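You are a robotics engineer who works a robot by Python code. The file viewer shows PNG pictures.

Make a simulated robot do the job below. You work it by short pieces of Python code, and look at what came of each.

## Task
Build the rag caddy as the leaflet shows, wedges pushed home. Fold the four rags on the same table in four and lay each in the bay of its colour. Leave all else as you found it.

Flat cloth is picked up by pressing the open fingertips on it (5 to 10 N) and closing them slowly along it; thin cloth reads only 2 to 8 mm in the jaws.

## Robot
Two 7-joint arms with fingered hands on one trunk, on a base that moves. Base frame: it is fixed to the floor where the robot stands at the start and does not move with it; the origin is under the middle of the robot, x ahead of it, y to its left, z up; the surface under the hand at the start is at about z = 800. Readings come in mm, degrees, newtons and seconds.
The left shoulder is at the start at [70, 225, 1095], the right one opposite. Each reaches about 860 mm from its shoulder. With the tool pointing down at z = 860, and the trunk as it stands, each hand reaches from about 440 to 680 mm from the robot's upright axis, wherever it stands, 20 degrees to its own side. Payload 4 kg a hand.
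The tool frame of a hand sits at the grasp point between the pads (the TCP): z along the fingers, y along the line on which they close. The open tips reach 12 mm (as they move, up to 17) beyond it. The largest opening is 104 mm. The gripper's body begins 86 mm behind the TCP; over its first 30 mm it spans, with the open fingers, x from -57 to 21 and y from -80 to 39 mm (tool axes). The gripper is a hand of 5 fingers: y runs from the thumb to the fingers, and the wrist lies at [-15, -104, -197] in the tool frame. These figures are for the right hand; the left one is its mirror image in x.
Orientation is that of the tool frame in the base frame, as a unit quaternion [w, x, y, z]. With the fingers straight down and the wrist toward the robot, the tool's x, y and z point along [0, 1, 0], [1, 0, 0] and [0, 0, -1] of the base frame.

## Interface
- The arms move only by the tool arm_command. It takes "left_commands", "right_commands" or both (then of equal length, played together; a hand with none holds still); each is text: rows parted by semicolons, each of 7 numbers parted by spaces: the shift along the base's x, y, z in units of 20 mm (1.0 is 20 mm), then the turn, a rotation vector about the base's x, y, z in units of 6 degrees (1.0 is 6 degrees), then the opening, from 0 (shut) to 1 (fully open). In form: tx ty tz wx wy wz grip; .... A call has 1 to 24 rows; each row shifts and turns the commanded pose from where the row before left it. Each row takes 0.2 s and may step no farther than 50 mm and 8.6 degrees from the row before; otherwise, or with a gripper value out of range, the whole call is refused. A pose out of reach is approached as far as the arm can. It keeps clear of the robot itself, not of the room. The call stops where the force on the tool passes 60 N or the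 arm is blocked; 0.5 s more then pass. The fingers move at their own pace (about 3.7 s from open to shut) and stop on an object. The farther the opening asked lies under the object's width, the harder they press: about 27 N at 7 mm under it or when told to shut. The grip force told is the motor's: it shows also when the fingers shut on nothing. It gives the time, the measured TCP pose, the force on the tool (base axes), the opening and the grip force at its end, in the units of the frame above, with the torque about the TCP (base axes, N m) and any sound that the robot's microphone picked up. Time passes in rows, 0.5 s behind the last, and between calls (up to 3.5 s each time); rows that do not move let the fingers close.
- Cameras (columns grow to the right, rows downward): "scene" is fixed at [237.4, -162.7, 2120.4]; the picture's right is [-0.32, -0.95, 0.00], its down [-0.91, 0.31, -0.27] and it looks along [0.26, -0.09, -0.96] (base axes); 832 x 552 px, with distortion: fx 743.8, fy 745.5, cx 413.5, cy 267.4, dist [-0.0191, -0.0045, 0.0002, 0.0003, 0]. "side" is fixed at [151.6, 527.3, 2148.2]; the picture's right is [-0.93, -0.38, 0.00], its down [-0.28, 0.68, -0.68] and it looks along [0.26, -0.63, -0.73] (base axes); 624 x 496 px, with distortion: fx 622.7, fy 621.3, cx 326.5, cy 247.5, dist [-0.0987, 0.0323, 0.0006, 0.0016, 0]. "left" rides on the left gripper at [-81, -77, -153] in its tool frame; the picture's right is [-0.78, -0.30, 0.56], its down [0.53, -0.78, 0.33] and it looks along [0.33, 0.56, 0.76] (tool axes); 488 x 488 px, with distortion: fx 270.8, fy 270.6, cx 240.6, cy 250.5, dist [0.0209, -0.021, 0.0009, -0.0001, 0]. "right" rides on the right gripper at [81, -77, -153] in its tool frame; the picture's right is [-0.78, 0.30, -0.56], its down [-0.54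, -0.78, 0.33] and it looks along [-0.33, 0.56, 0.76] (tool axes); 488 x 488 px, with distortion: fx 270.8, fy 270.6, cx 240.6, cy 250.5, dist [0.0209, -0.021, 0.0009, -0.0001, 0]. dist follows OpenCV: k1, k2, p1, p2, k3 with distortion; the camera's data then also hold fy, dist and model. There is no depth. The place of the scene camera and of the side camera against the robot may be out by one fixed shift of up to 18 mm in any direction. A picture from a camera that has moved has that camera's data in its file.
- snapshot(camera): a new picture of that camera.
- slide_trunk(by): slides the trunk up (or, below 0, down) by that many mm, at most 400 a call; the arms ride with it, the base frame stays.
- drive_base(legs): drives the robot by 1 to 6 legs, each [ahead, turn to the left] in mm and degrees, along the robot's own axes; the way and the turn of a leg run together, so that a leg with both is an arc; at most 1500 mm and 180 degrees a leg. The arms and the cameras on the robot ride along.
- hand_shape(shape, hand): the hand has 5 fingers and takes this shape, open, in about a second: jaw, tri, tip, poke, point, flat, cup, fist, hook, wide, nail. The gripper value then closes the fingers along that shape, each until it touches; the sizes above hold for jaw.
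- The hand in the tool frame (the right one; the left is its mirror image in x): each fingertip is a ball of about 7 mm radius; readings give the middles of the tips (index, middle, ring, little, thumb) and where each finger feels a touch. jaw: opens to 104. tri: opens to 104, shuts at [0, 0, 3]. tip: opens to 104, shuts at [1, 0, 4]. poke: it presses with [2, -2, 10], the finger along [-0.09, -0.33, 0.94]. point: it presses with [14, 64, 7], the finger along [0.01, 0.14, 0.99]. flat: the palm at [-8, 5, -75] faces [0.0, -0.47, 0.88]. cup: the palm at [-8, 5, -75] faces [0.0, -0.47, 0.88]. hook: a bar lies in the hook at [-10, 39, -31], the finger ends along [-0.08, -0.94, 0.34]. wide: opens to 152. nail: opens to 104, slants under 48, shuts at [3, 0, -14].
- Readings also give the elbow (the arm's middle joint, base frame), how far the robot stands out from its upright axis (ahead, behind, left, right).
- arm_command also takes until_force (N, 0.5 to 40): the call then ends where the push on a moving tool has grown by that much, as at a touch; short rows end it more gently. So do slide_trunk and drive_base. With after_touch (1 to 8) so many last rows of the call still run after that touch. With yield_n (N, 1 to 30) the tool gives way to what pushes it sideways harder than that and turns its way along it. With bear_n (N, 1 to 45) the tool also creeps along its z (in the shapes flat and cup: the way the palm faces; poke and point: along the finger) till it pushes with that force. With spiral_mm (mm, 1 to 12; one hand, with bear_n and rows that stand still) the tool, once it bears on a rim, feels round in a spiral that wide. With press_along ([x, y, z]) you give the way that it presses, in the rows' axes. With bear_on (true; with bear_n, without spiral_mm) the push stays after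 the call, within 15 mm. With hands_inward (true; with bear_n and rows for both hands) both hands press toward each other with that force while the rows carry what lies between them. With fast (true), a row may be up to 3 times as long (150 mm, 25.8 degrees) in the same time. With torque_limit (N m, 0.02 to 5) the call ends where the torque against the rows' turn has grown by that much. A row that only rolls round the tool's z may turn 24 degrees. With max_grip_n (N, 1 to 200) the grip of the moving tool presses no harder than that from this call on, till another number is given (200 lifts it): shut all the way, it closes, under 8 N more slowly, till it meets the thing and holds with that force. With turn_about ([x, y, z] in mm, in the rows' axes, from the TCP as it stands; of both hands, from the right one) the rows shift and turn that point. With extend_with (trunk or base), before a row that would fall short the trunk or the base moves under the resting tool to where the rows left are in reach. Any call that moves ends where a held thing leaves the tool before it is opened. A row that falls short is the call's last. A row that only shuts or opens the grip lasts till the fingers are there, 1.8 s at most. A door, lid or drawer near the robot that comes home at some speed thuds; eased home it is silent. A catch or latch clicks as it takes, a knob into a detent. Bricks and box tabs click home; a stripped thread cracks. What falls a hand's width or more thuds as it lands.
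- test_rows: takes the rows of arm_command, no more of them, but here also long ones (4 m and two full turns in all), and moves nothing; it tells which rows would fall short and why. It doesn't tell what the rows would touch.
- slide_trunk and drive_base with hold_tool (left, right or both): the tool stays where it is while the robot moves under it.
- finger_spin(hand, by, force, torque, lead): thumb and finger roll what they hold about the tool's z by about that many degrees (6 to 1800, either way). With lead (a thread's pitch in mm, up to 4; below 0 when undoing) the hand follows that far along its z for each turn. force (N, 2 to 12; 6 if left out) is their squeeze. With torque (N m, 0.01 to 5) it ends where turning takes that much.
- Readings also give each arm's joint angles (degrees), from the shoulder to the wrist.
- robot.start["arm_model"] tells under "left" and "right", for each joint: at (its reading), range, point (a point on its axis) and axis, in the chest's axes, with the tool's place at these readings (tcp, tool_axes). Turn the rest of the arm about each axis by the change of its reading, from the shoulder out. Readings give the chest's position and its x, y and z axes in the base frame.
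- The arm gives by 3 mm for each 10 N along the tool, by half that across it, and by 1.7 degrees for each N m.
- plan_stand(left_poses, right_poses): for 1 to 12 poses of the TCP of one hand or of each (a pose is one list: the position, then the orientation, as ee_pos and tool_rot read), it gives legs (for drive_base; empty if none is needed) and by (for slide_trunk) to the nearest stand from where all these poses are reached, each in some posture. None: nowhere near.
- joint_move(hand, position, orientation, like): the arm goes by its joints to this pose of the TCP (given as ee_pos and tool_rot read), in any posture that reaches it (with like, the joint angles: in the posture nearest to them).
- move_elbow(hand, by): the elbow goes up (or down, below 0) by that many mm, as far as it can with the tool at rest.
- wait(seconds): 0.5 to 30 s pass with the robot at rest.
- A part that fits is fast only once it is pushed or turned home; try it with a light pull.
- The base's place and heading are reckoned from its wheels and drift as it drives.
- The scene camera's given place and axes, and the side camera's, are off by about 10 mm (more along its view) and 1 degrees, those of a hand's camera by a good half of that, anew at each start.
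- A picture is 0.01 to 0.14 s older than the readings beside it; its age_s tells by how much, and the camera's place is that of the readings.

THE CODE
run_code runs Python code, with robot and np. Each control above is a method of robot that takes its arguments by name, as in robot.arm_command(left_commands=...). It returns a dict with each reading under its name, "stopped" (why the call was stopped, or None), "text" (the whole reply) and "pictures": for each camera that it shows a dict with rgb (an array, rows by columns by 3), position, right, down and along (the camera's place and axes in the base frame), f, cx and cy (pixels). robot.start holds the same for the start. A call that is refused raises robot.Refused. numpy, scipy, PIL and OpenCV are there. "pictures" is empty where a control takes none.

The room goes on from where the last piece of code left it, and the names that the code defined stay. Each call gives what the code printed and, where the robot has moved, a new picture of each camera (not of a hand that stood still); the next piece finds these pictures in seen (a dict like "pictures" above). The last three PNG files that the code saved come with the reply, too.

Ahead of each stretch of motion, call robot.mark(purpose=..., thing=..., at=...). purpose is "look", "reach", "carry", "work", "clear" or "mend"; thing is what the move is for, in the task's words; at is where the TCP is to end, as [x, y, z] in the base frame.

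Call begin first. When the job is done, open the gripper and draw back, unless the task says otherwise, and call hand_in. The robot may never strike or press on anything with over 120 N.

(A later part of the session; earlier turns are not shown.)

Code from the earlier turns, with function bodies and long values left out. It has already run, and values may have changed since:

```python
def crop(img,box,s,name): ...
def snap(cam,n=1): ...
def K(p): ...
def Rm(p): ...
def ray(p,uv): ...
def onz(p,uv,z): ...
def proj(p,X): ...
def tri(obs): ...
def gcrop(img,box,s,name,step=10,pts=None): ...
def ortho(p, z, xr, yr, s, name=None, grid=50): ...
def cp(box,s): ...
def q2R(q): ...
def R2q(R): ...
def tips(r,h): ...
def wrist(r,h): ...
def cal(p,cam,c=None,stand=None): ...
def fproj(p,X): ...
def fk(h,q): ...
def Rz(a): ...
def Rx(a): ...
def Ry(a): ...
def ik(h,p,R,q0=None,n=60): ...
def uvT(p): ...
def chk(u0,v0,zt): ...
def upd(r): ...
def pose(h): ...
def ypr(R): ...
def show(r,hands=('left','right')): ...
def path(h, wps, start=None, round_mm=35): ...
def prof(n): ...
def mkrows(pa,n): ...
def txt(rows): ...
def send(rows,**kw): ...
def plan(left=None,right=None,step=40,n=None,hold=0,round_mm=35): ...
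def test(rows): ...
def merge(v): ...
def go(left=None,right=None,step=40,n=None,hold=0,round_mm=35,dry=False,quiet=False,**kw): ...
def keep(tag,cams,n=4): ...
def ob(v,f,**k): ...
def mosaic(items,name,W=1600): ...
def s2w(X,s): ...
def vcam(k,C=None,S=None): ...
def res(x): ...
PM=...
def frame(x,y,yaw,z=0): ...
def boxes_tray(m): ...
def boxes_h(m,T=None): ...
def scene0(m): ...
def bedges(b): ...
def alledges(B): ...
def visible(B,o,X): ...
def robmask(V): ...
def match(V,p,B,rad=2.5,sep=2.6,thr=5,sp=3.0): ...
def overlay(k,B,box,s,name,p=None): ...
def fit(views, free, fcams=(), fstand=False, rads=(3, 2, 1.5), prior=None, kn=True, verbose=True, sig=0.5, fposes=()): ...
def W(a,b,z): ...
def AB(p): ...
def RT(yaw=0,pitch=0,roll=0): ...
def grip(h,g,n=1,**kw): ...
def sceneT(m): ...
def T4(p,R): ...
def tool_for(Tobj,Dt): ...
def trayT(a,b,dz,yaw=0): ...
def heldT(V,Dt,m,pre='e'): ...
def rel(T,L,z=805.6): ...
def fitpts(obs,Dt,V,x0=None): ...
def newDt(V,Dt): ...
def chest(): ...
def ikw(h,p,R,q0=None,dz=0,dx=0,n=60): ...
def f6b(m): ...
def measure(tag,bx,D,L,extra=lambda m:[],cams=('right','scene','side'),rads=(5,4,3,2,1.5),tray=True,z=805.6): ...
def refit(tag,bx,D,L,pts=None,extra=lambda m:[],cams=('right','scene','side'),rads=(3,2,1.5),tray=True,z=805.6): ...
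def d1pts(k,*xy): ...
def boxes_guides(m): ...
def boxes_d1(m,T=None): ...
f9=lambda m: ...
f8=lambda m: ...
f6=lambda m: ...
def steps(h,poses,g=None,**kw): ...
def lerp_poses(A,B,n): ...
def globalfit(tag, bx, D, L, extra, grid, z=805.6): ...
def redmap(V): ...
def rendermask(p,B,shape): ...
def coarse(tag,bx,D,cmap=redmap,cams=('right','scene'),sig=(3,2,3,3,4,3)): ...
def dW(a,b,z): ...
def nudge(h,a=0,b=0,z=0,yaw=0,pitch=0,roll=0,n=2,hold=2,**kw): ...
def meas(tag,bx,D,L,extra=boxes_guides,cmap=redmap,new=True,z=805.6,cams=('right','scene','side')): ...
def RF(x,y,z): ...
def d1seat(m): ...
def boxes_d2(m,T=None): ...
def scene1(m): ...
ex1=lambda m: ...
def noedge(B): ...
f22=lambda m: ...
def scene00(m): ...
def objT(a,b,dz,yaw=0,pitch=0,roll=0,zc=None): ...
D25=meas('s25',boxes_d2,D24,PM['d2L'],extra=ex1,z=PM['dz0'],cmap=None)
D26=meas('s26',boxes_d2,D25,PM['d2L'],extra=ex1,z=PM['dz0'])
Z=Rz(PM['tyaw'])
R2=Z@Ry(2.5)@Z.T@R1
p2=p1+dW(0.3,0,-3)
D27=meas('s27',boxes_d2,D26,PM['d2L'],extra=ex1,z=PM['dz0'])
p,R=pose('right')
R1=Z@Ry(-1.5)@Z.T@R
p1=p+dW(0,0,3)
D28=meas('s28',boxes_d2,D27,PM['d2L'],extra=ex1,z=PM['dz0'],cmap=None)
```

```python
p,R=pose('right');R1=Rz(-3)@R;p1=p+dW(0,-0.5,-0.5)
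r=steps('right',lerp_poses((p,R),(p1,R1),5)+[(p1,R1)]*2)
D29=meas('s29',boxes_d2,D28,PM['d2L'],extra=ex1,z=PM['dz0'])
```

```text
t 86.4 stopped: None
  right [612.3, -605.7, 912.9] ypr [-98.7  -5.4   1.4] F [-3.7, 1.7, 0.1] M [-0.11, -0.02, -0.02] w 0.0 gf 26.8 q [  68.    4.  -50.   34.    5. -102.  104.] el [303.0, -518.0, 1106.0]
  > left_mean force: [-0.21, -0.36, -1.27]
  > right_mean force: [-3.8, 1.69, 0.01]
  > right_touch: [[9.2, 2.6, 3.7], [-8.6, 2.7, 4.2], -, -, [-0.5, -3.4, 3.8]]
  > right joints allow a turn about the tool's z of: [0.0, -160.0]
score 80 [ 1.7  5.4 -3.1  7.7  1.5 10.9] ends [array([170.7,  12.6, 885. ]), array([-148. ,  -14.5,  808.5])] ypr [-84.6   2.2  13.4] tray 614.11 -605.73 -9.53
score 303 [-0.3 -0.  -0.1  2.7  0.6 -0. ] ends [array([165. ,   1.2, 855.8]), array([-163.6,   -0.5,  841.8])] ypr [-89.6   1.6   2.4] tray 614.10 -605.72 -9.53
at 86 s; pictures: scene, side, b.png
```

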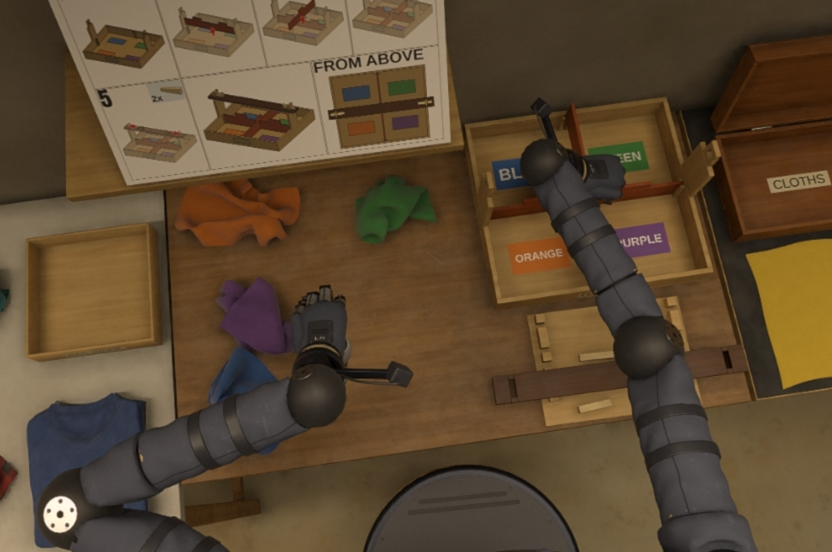

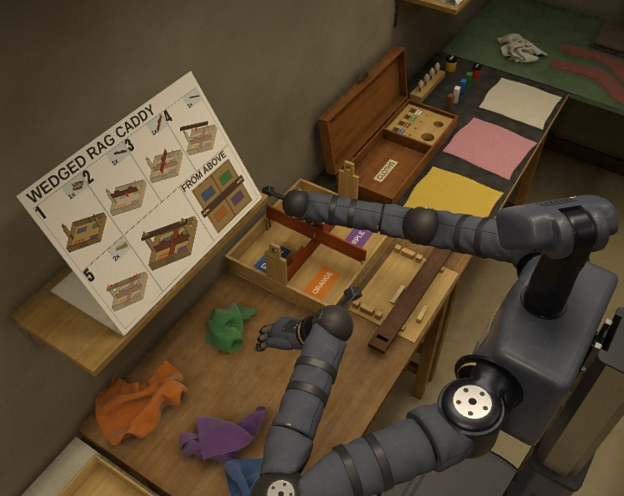

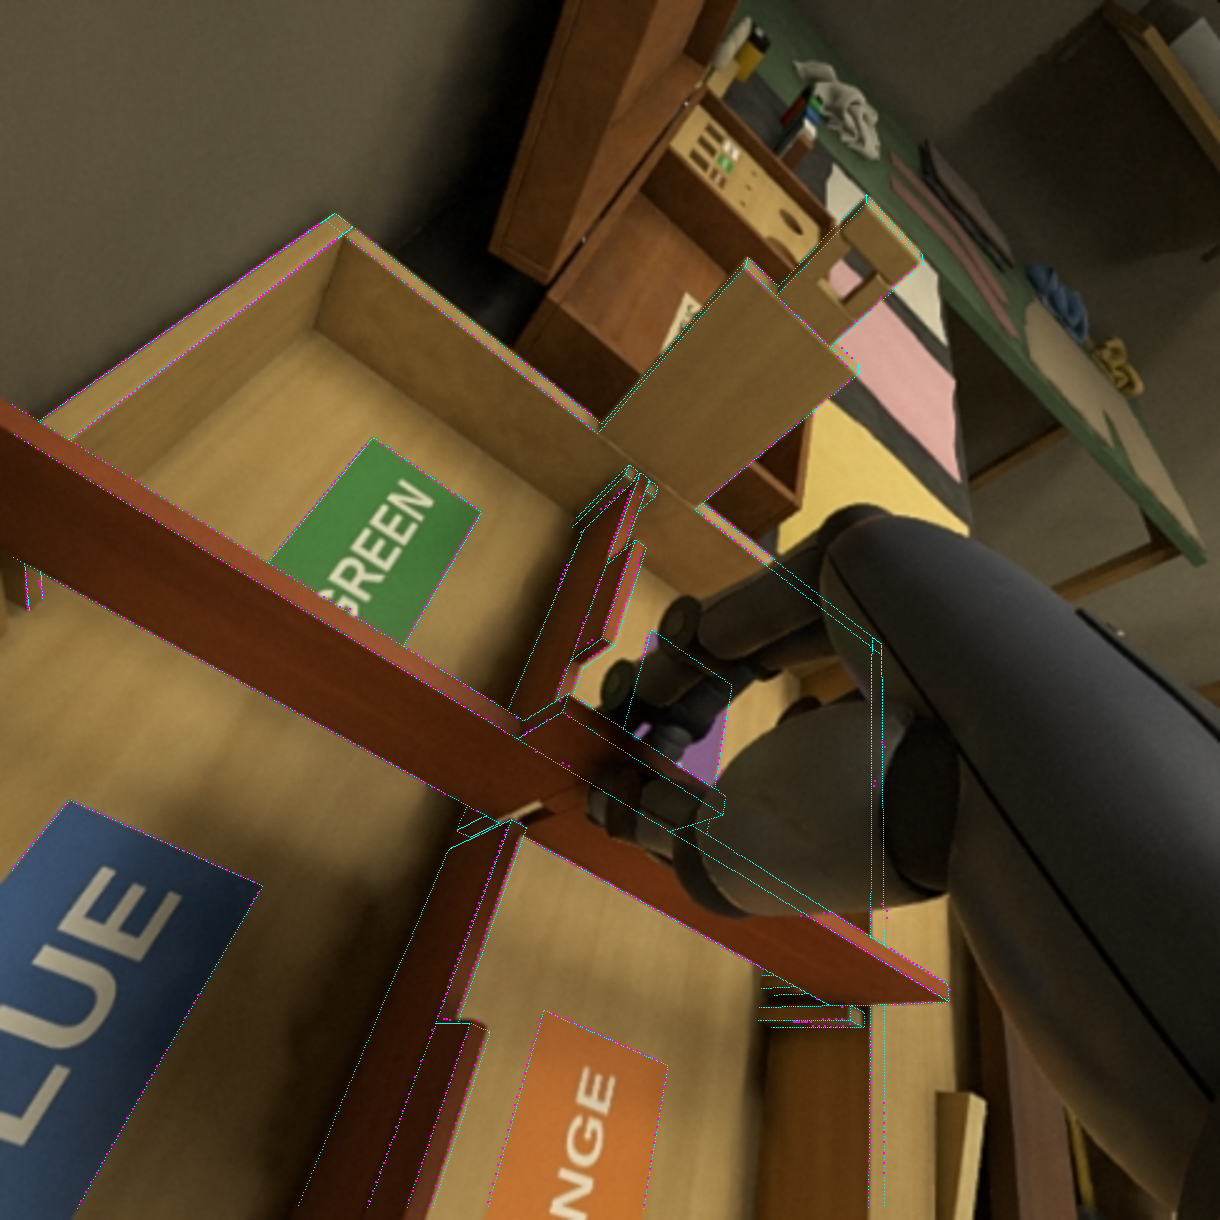

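```python
B=tool_for(objT(0.3,-0.2,43,-90.4,0,3.8),D25)
r=steps('right',lerp_poses(pose('right'),B,4)+[B]*3)
D30=meas('s30',boxes_d2,D25,PM['d2L'],extra=ex1,z=PM['dz0'])
```

```text
t 88.1 stopped: None
  right [609.5, -603.7, 913.0] ypr [-96.3  -5.8   6.6] F [-1.9, 1.8, -0.7] M [-0.11, -0.24, 0.14] w 0.0 gf 27.0 q [  63.    9.  -50.   49.    4. -104.  106.] el [283.0, -545.0, 1078.0]
  > left_mean force: [0.33, -1.07, 0.04]
  > right_mean force: [-1.43, 0.85, -0.17]
  > right_touch: [[9.7, 3.1, 3.9], [-8.0, 1.8, 4.0], -, -, [1.4, -2.4, 2.8]]
  > right joints allow a turn about the tool's z of: [20.0, -170.0]
score 323 [-0.8 -0.7  0.4  1.2  0.9  0.8] ends [array([164.7,   2.8, 862.6]), array([-163.1,   -0.5,  836.1])] ypr [-89.3   0.8   4.6] tray 614.24 -605.61 -9.54
score 323 [-0.8 -0.7  0.3  1.2  0.9  0.8] ends [array([164.7,   2.8, 862.6]), array([-163.1,   -0.5,  836.1])] ypr [-89.4   0.8   4.6] tray 614.24 -605.61 -9.54
at 88 s; pictures: scene, right, side, b.png
```

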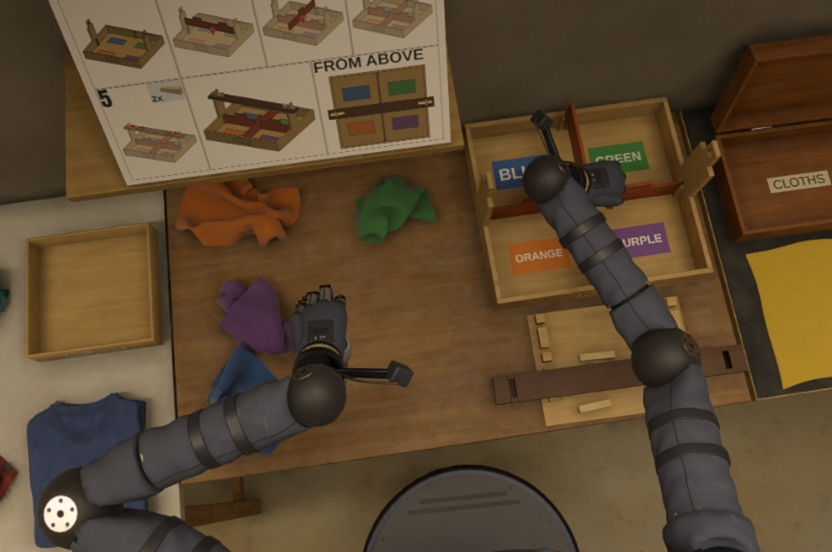

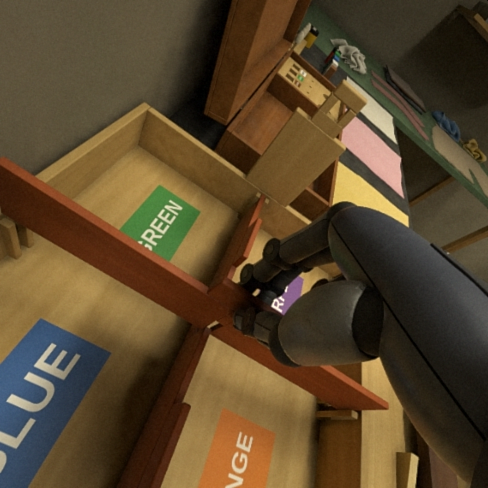

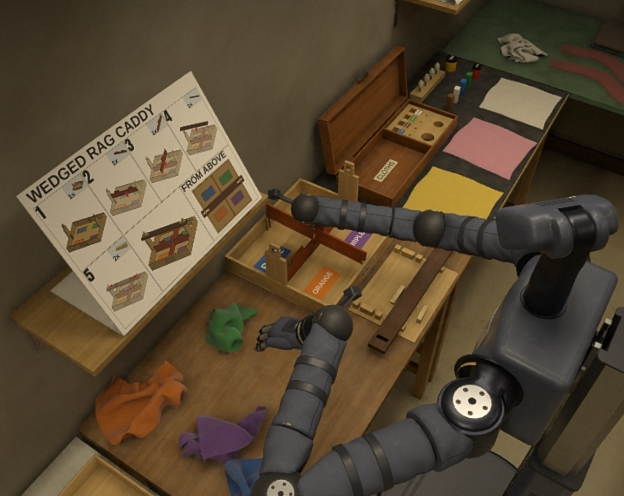

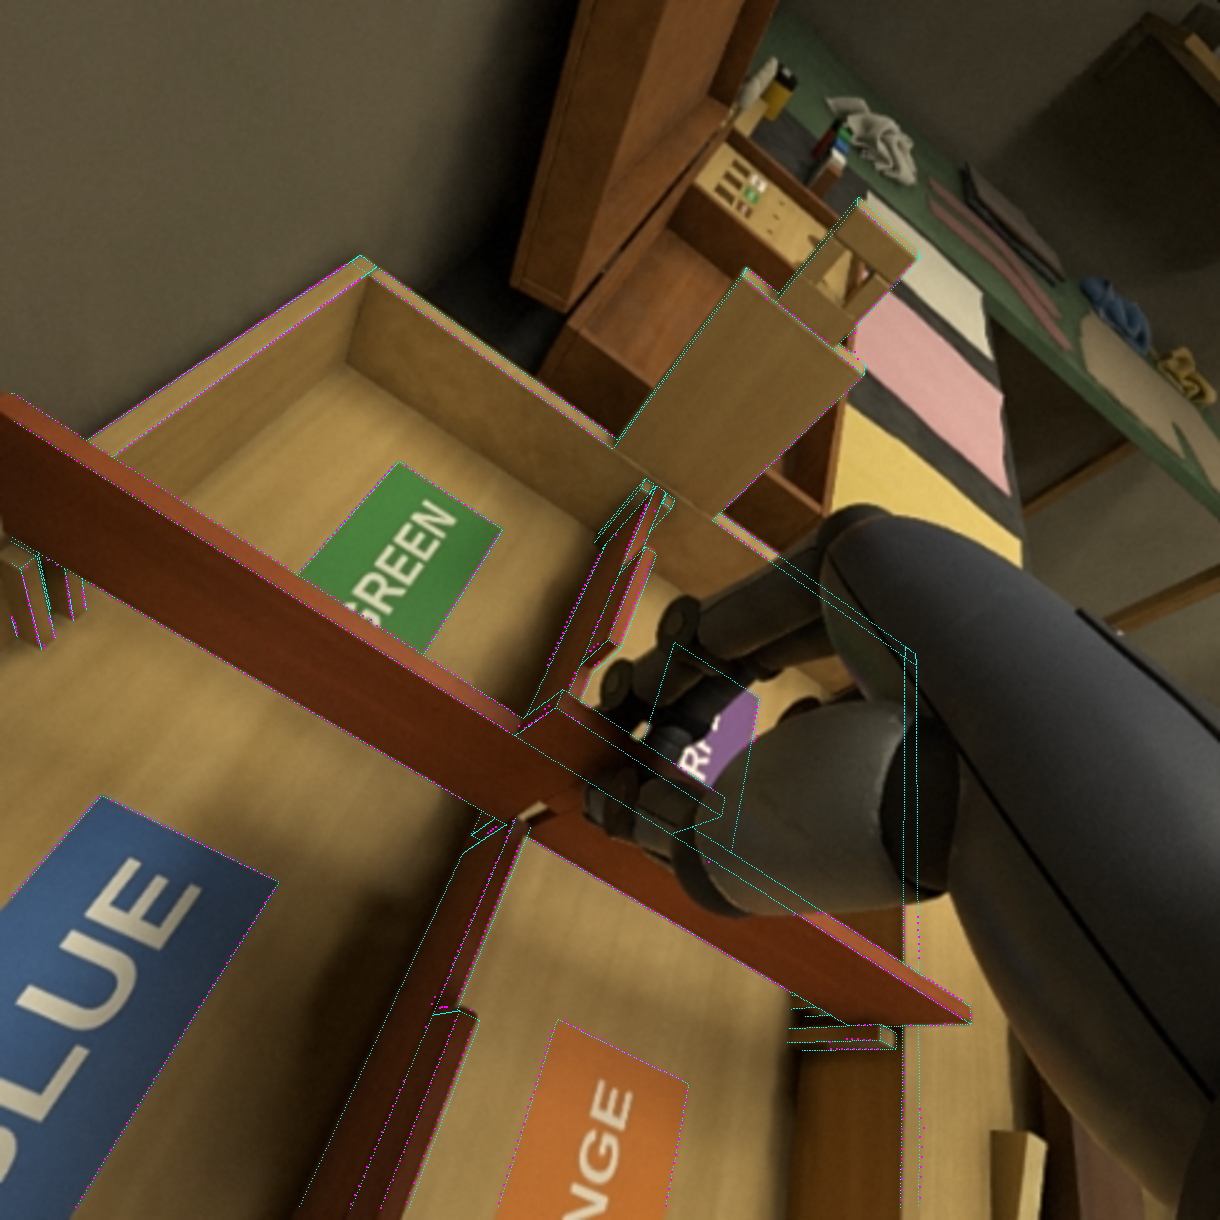

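```python
r=nudge('right',b=-1.2,yaw=-1.0,roll=-0.8,pitch=0.8,n=2,hold=3)
D31=meas('s31',boxes_d2,D30,PM['d2L'],extra=ex1,z=PM['dz0'],cmap=None)
```

```text
t 89.1 stopped: None
  right [609.5, -604.6, 913.1] ypr [-97.1  -6.5   5.8] F [-2.4, 0.8, -1.7] M [-0.14, -0.14, 0.12] w 0.0 gf 27.1 q [  64.    8.  -50.   47.    3. -104.  106.] el [287.0, -540.0, 1082.0]
  > left_mean force: [0.13, -0.68, -0.06]
  > right_mean force: [-1.89, 0.94, -1.79]
  > right_touch: [[12.2, 2.6, 4.5], [-9.1, 2.3, 3.7], -, -, [1.3, -4.3, 2.5]]
  > right joints allow a turn about the tool's z of: [20.0, -170.0]
score 322 [-0.3  0.6 -0.3  0.5  0.2  0.5] ends [array([164.9,   0.5, 861.7]), array([-163. ,   -0.8,  836.6])] ypr [-89.8   0.2   4.4] tray 614.17 -605.72 -9.52
at 89 s; pictures: scene, side, b.png
```

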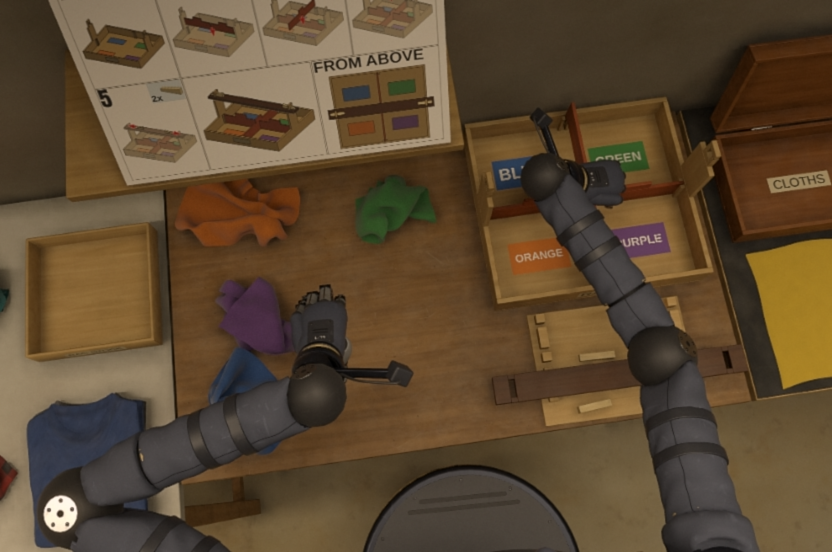

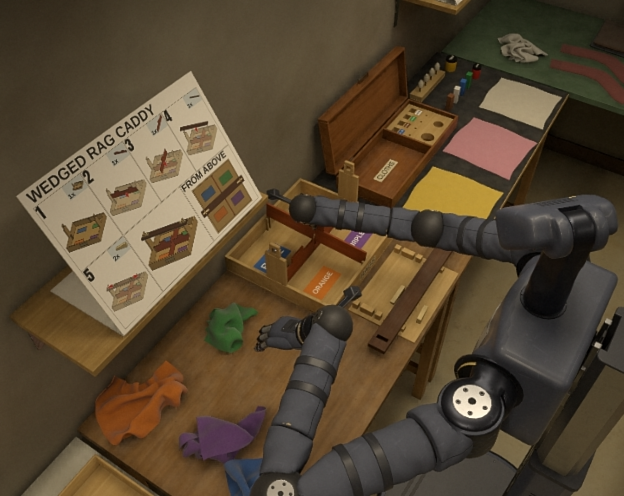

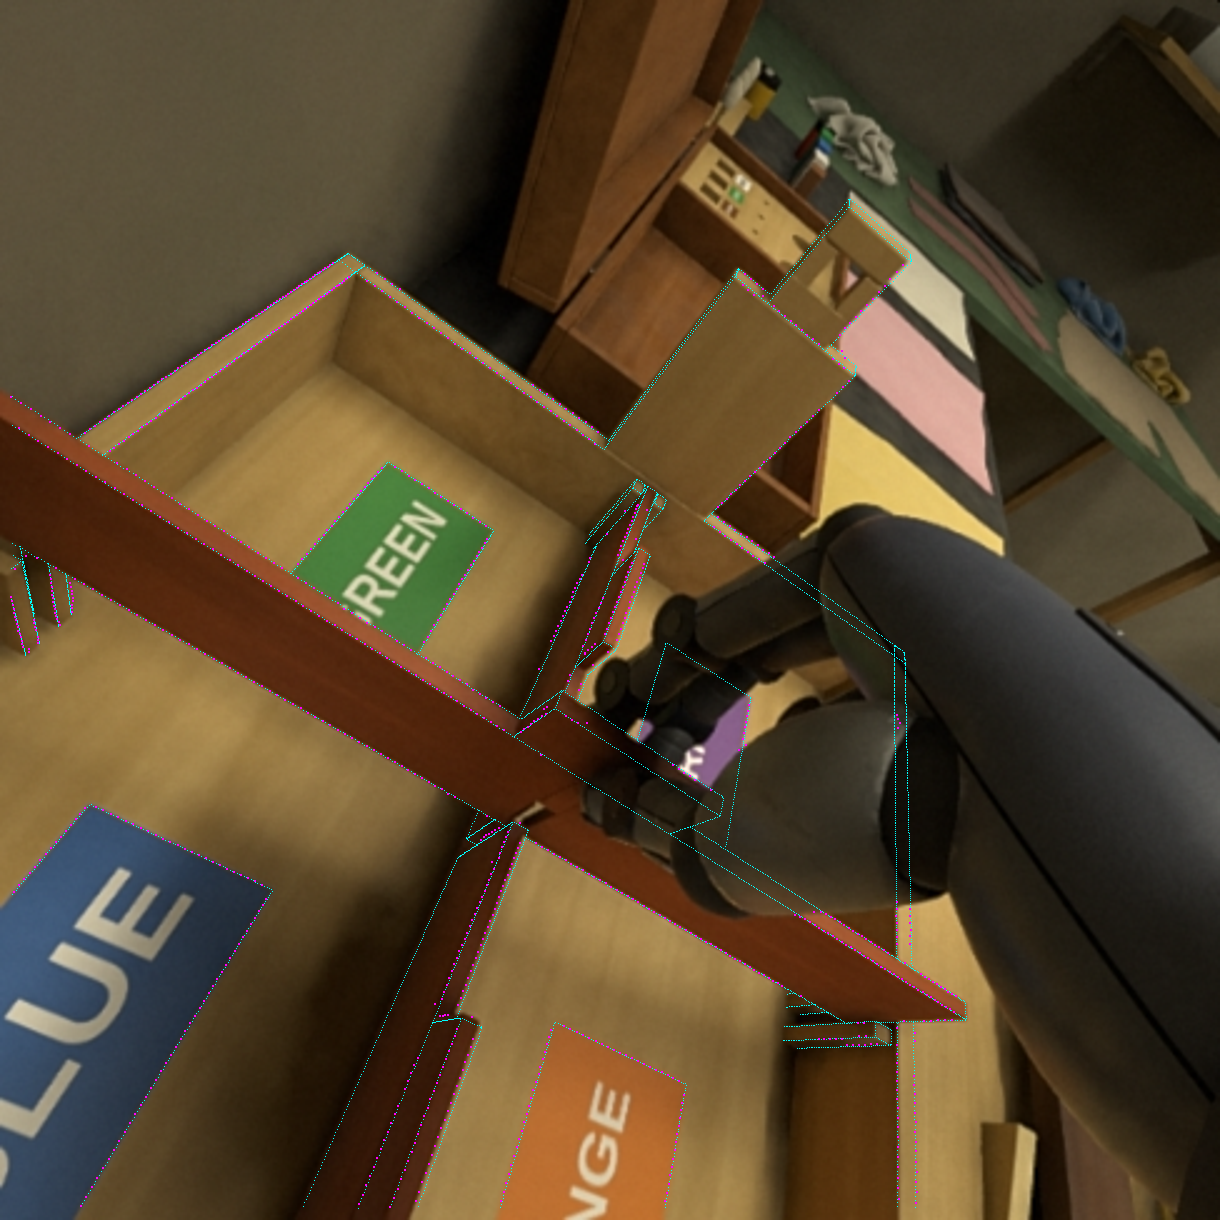

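```python
B=tool_for(objT(0.2,-0.45,33,-89.9,0.2,0.5),D31)
r=steps('right',lerp_poses(pose('right'),B,5)+[B]*2)
D32=meas('s32',boxes_d2,D31,PM['d2L'],extra=ex1,z=PM['dz0'])
```

```text
t 90.7 stopped: None
  right [613.0, -605.8, 904.3] ypr [-96.9  -6.5   2. ] F [-1.3, 0.2, 0.0] M [0.04, -0.1, 0.16] w 0.0 gf 27.3 q [  67.    4.  -50.   36.    4. -101.  103.] el [299.0, -520.0, 1097.0]
  > left_mean force: [0.16, -0.66, -0.08]
  > right_mean force: [-1.72, 0.18, 0.15]
  > right_touch: [[10.3, 3.3, 2.9], [-9.3, 1.8, 4.4], -, -, [1.7, -4.2, 4.1]]
  > right joints allow a turn about the tool's z of: [10.0, -160.0]
score 139 [-8.   3.9 15.3 -4.8 -0.4 -4.6] ends [array([165.3,  -6.7, 843.9]), array([-161.6,   20.7,  867. ])] ypr [-94.8  -0.3  -4. ] tray 614.12 -605.67 -9.52
score 298 [-0.6  5.4  0.2  0.2  0.5  6.3] ends [array([172.2,   0.3, 860.3]), array([-154.3,   -0.7,  820.8])] ypr [-89.8   0.5   6.9] tray 614.12 -605.69 -9.51
at 91 s; pictures: scene, right, side, b.png
```

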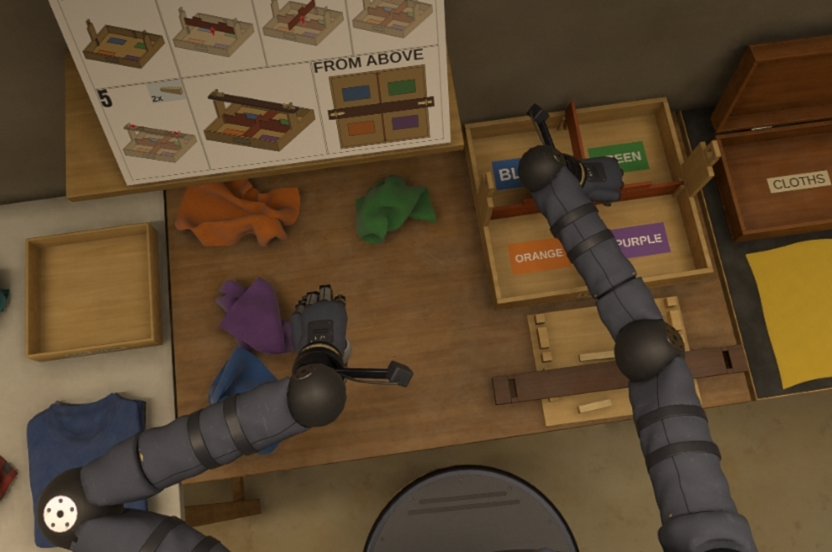

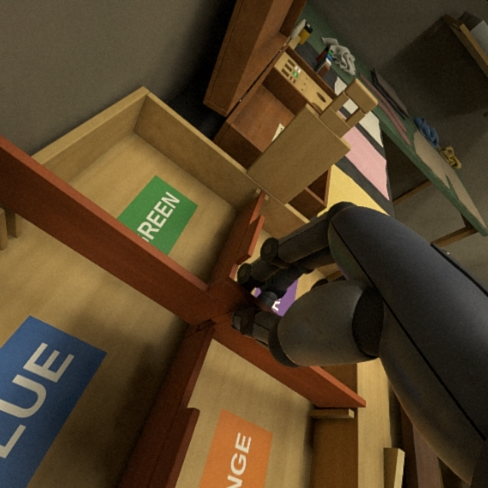

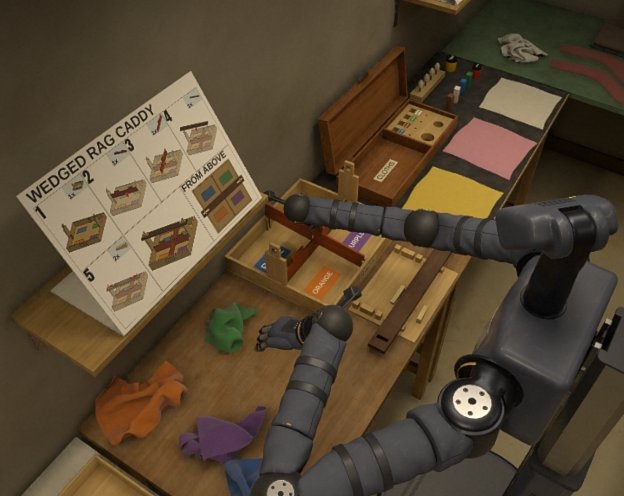

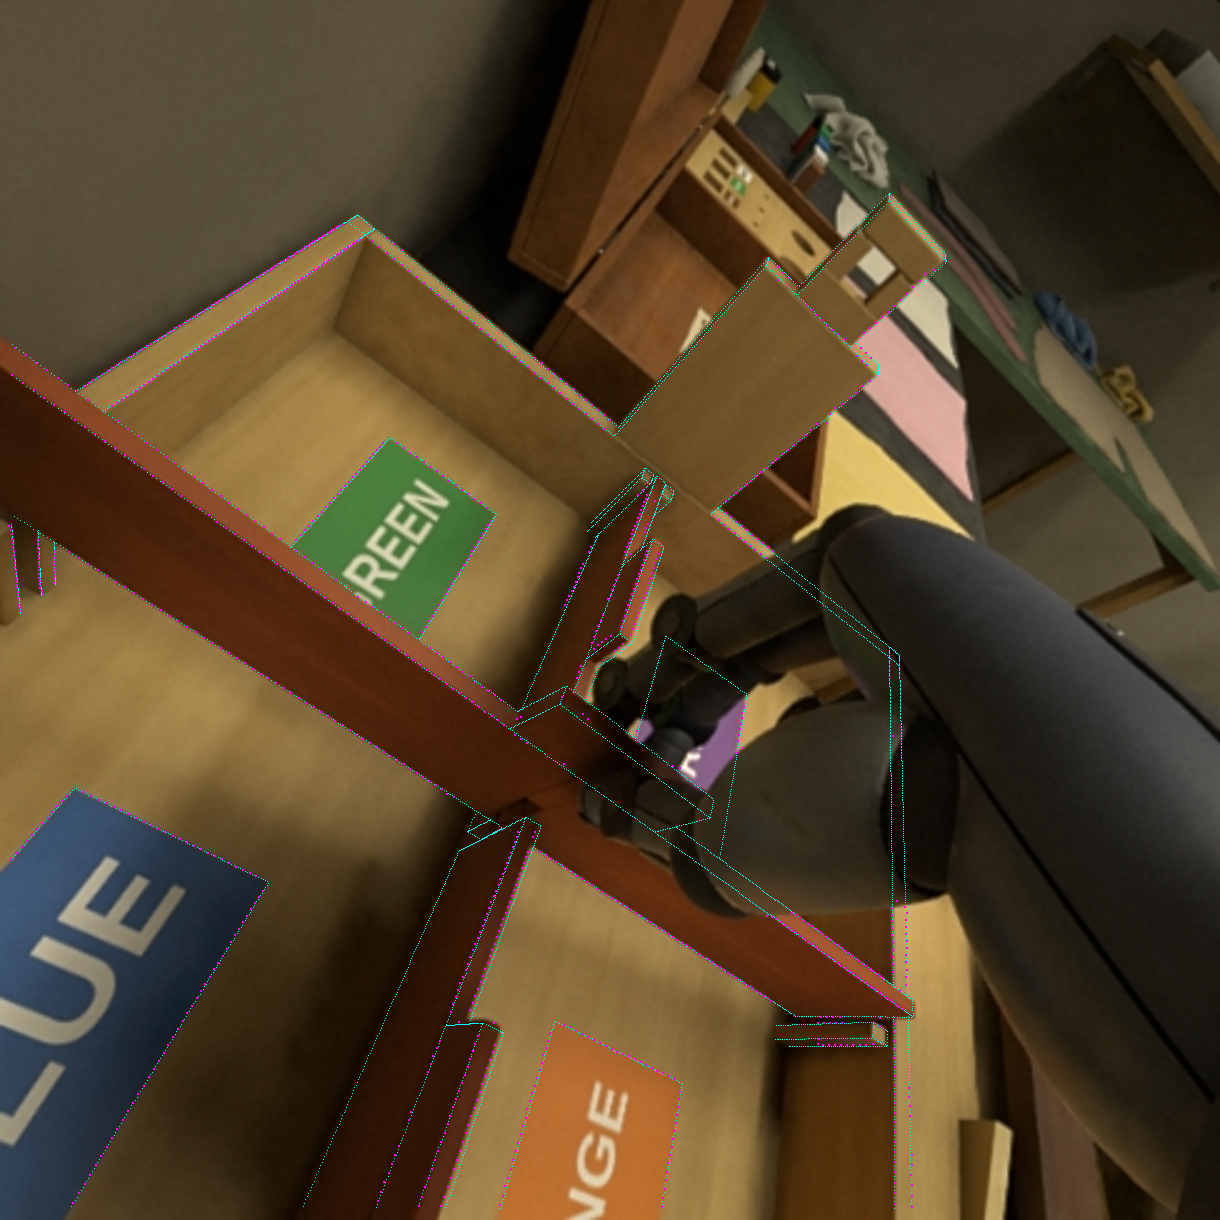

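```python
r=nudge('right',a=-7.5,b=0.3,z=3,n=5,hold=2)
D33=meas('s33',boxes_d2,D32,PM['d2L'],extra=ex1,z=PM['dz0'])
```

```text
t 92.2 stopped: None
  right [607.5, -604.0, 907.0] ypr [-96.7  -6.7   2.1] F [0.8, 0.5, -0.3] M [-0.17, -0.39, 0.18] w 0.0 gf 26.9 q [  65.    6.  -50.   41.    4. -104.  103.] el [293.0, -529.0, 1089.0]
  > left_mean force: [0.17, -0.67, -0.11]
  > right_mean force: [0.15, 0.6, -0.56]
  > right_touch: [[8.9, 2.9, 2.1], [-9.8, 2.2, 3.7], -, -, [1.0, -4.2, 3.3]]
  > right joints allow a turn about the tool's z of: [10.0, -160.0]
score 306 [ 0.8 -1.7  0.4 -0.3 -0.9 -0.3] ends [array([164.7,  -0.1, 862.7]), array([-161.9,   -0.7,  824.2])] ypr [-89.9  -0.4   6.7] tray 614.16 -605.92 -9.48
score 304 [ 0.8 -1.7  0.5 -0.3 -0.9 -0.3] ends [array([164.6,  -0.1, 862.6]), array([-162. ,   -0.6,  824.3])] ypr [-90.   -0.4   6.7] tray 614.16 -605.92 -9.48
at 92 s; pictures: scene, right, side, b.png
```

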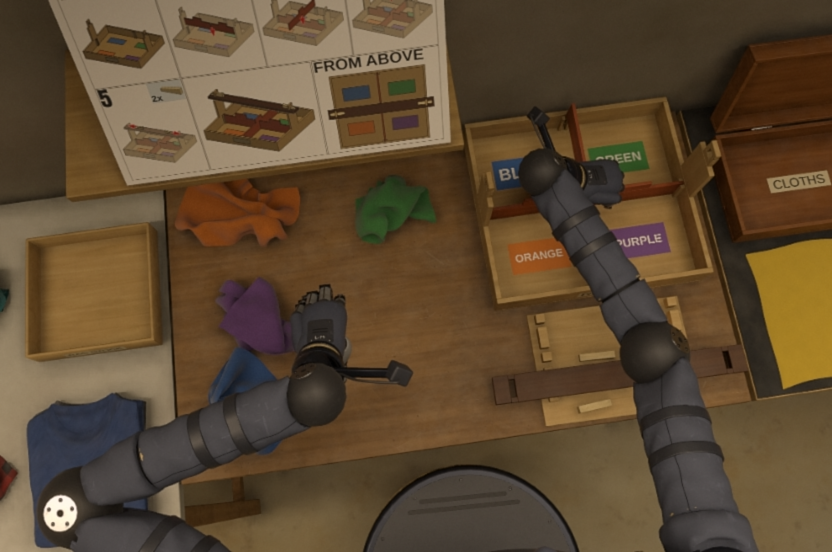

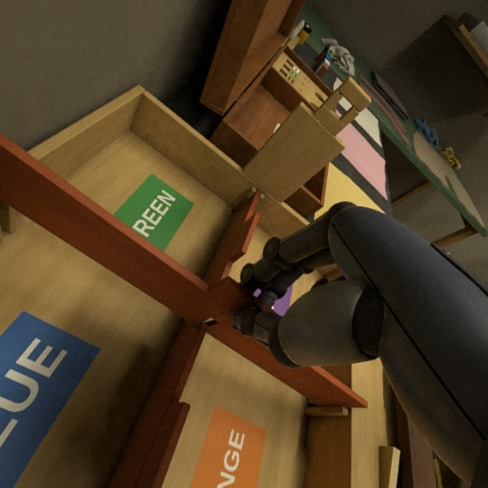

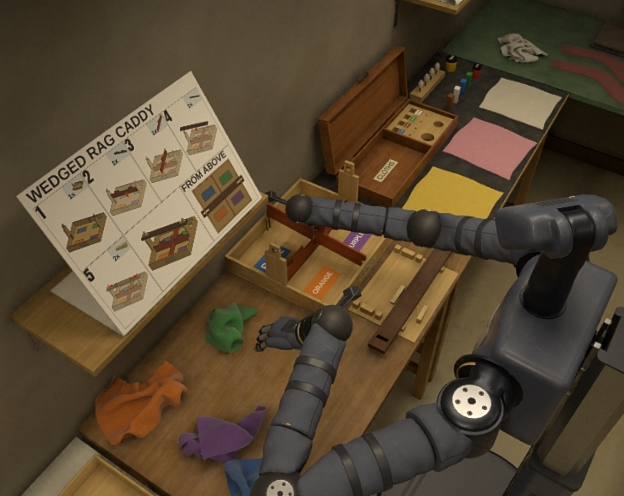

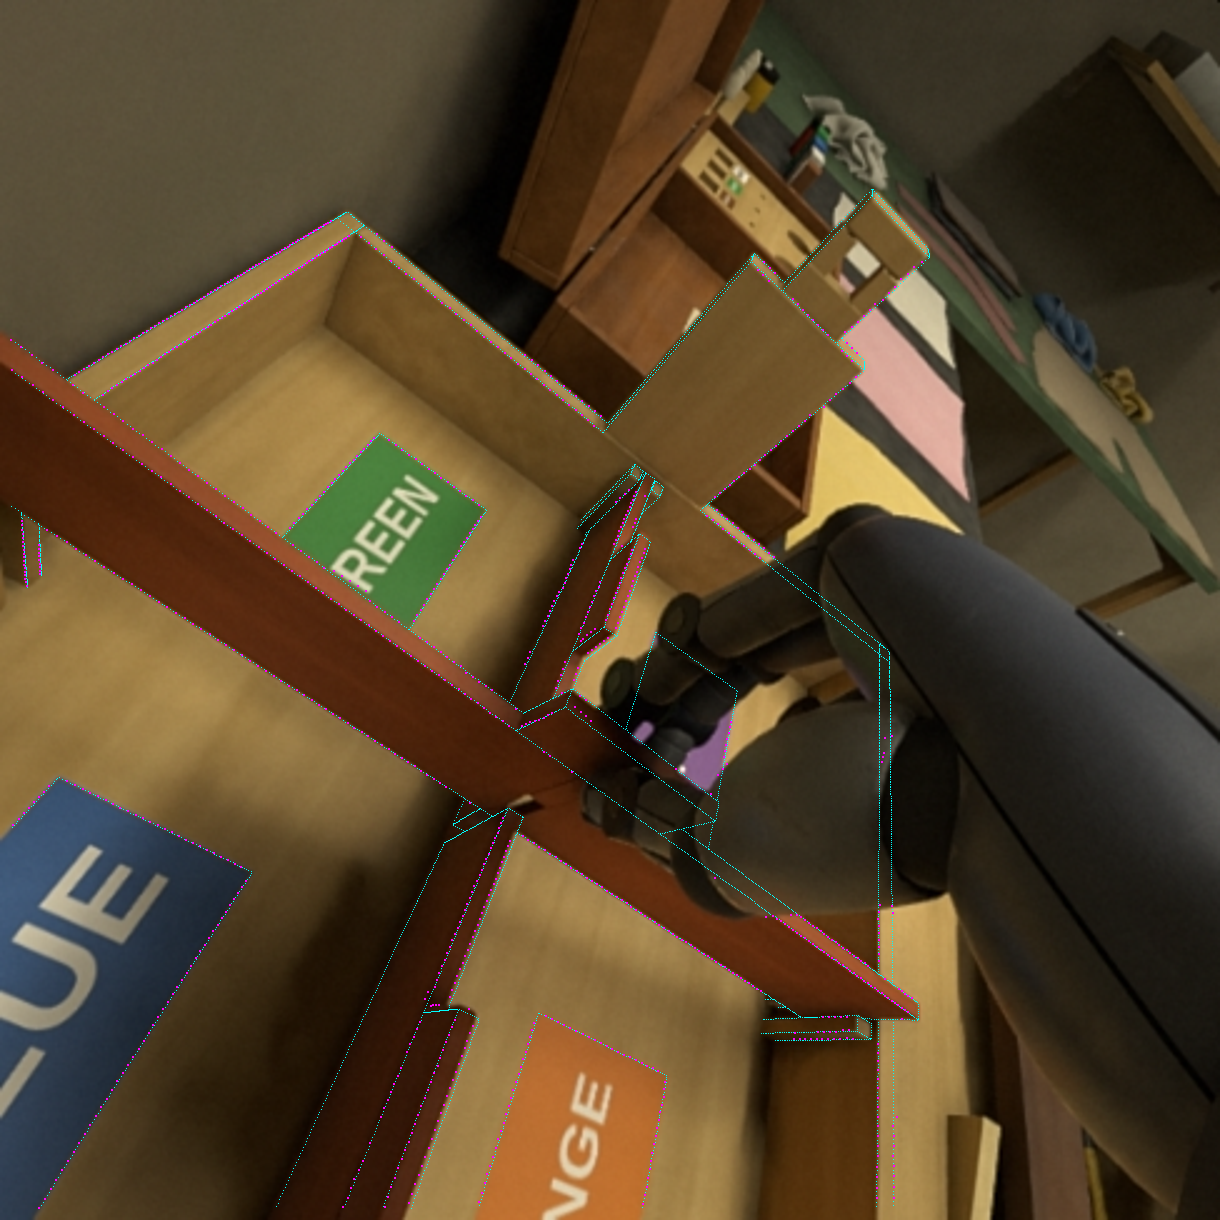

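```python
r=nudge('right',a=2.0,b=0.0,z=-0.5,pitch=4.5,n=5,hold=2)
D34=meas('s34',boxes_d2,D33,PM['d2L'],extra=ex1,z=PM['dz0'])
```

```text
t 93.7 stopped: None
  right [607.9, -604.7, 906.2] ypr [-96.2  -6.2  -2.7] F [0.6, -1.7, -2.4] M [-0.1, -0.44, 0.17] w 0.0 gf 27.0 q [  69.    2.  -50.   30.    4. -101.  100.] el [306.0, -509.0, 1110.0]
  > left_mean force: [0.66, -0.54, 0.0]
  > right_mean force: [0.39, -1.73, -2.44]
  > right_touch: [[8.8, 2.9, 3.0], [-9.0, 2.0, 3.7], -, -, [1.1, -3.8, 2.9]]
  > right joints allow a turn about the tool's z of: [0.0, -150.0]
score 51 [ 1.  -0.2  0.2 -0.4  0.   1.2] ends [array([161.4,  -3. , 851.5]), array([-167. ,   -1. ,  833.3])] ypr [-90.4  -0.2   3.2] tray 614.02 -605.76 -9.52
score 308 [-0.1  2.4 -0.3 -0.1  0.2  4.3] ends [array([164.7,  -1. , 860.2]), array([-162.1,   -0.7,  824.1])] ypr [-90.1  -0.    6.3] tray 614.02 -605.76 -9.52
at 94 s; pictures: scene, right, side, b.png
```

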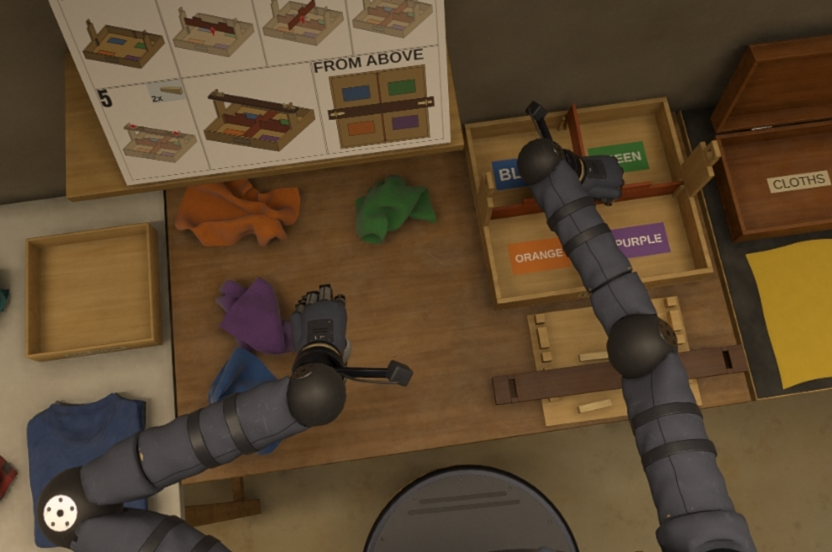

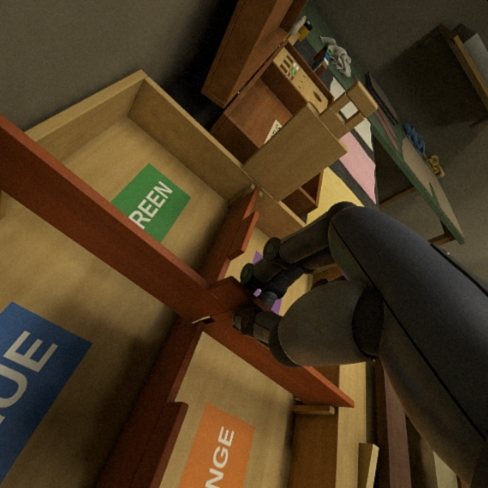

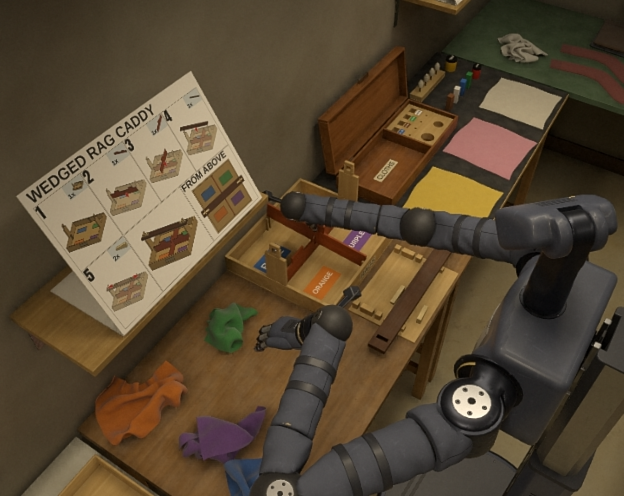

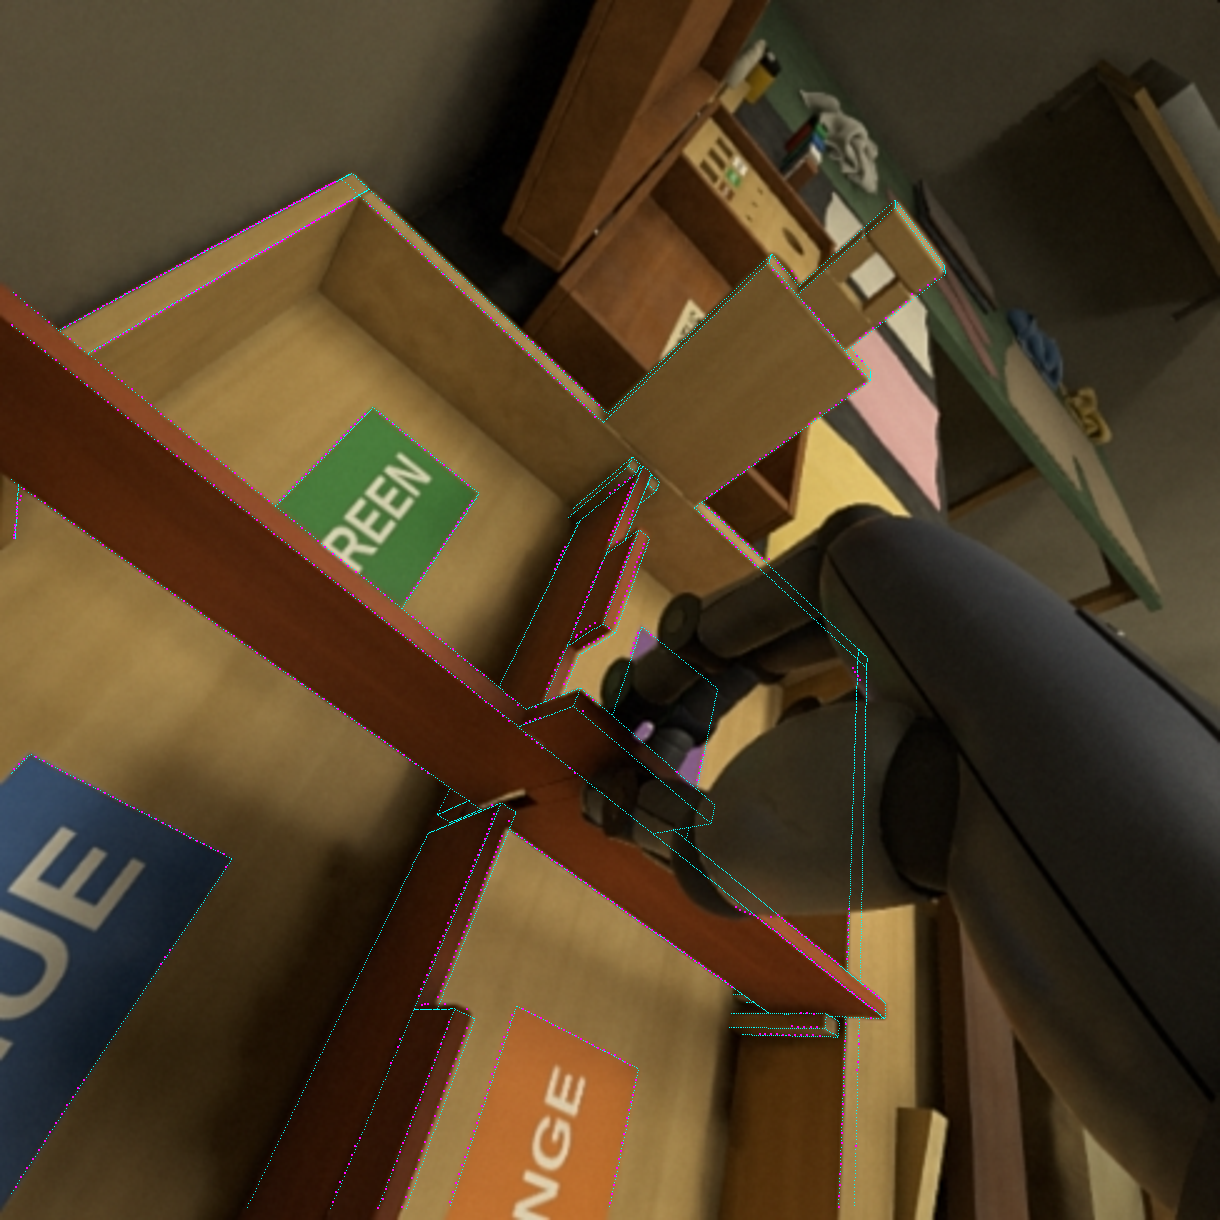

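```python
p,R=pose('right');p1=p+dW(0.3,0.5,-1.5);p2=p+dW(2.2,0.5,-9)
r=steps('right',[(p1,R)]*2+lerp_poses((p1,R),(p2,R),4)+[(p2,R)]*2)
D35=meas('s35',boxes_d2,D34,PM['d2L'],extra=ex1,z=PM['dz0'])
```

```text
t 95.4 stopped: None
  right [610.4, -605.0, 897.1] ypr [-96.2  -6.2  -2.8] F [1.0, -0.7, -2.4] M [-0.08, -0.18, 0.13] w 0.0 gf 26.9 q [ 70.   0. -50.  25.   4. -98. 100.] el [310.0, -499.0, 1114.0]
  > left_mean force: [0.65, -0.54, 0.04]
  > right_mean force: [0.67, -0.54, -2.41]
  > right_touch: [[8.7, 3.4, 4.0], [-9.2, 1.4, 3.9], -, -, [1.2, -3.7, 4.9]]
  > right joints allow a turn about the tool's z of: [0.0, -150.0]
score 142 [  7.3  -1.3 -14.7   4.9   0.9   6.8] ends [array([167.1,   6.2, 855.9]), array([-152.2,  -20.8,  781.9])] ypr [-85.1   0.3  13. ] tray 613.87 -605.76 -9.54
score 292 [ 0.2 -1.2 -0.5  0.1 -0.  -3.1] ends [array([165.3,  -0.7, 841.1]), array([-163.1,   -1.1,  823.4])] ypr [-89.9  -0.1   3.1] tray 613.86 -605.75 -9.54
at 95 s; pictures: scene, right, side, b.png
```

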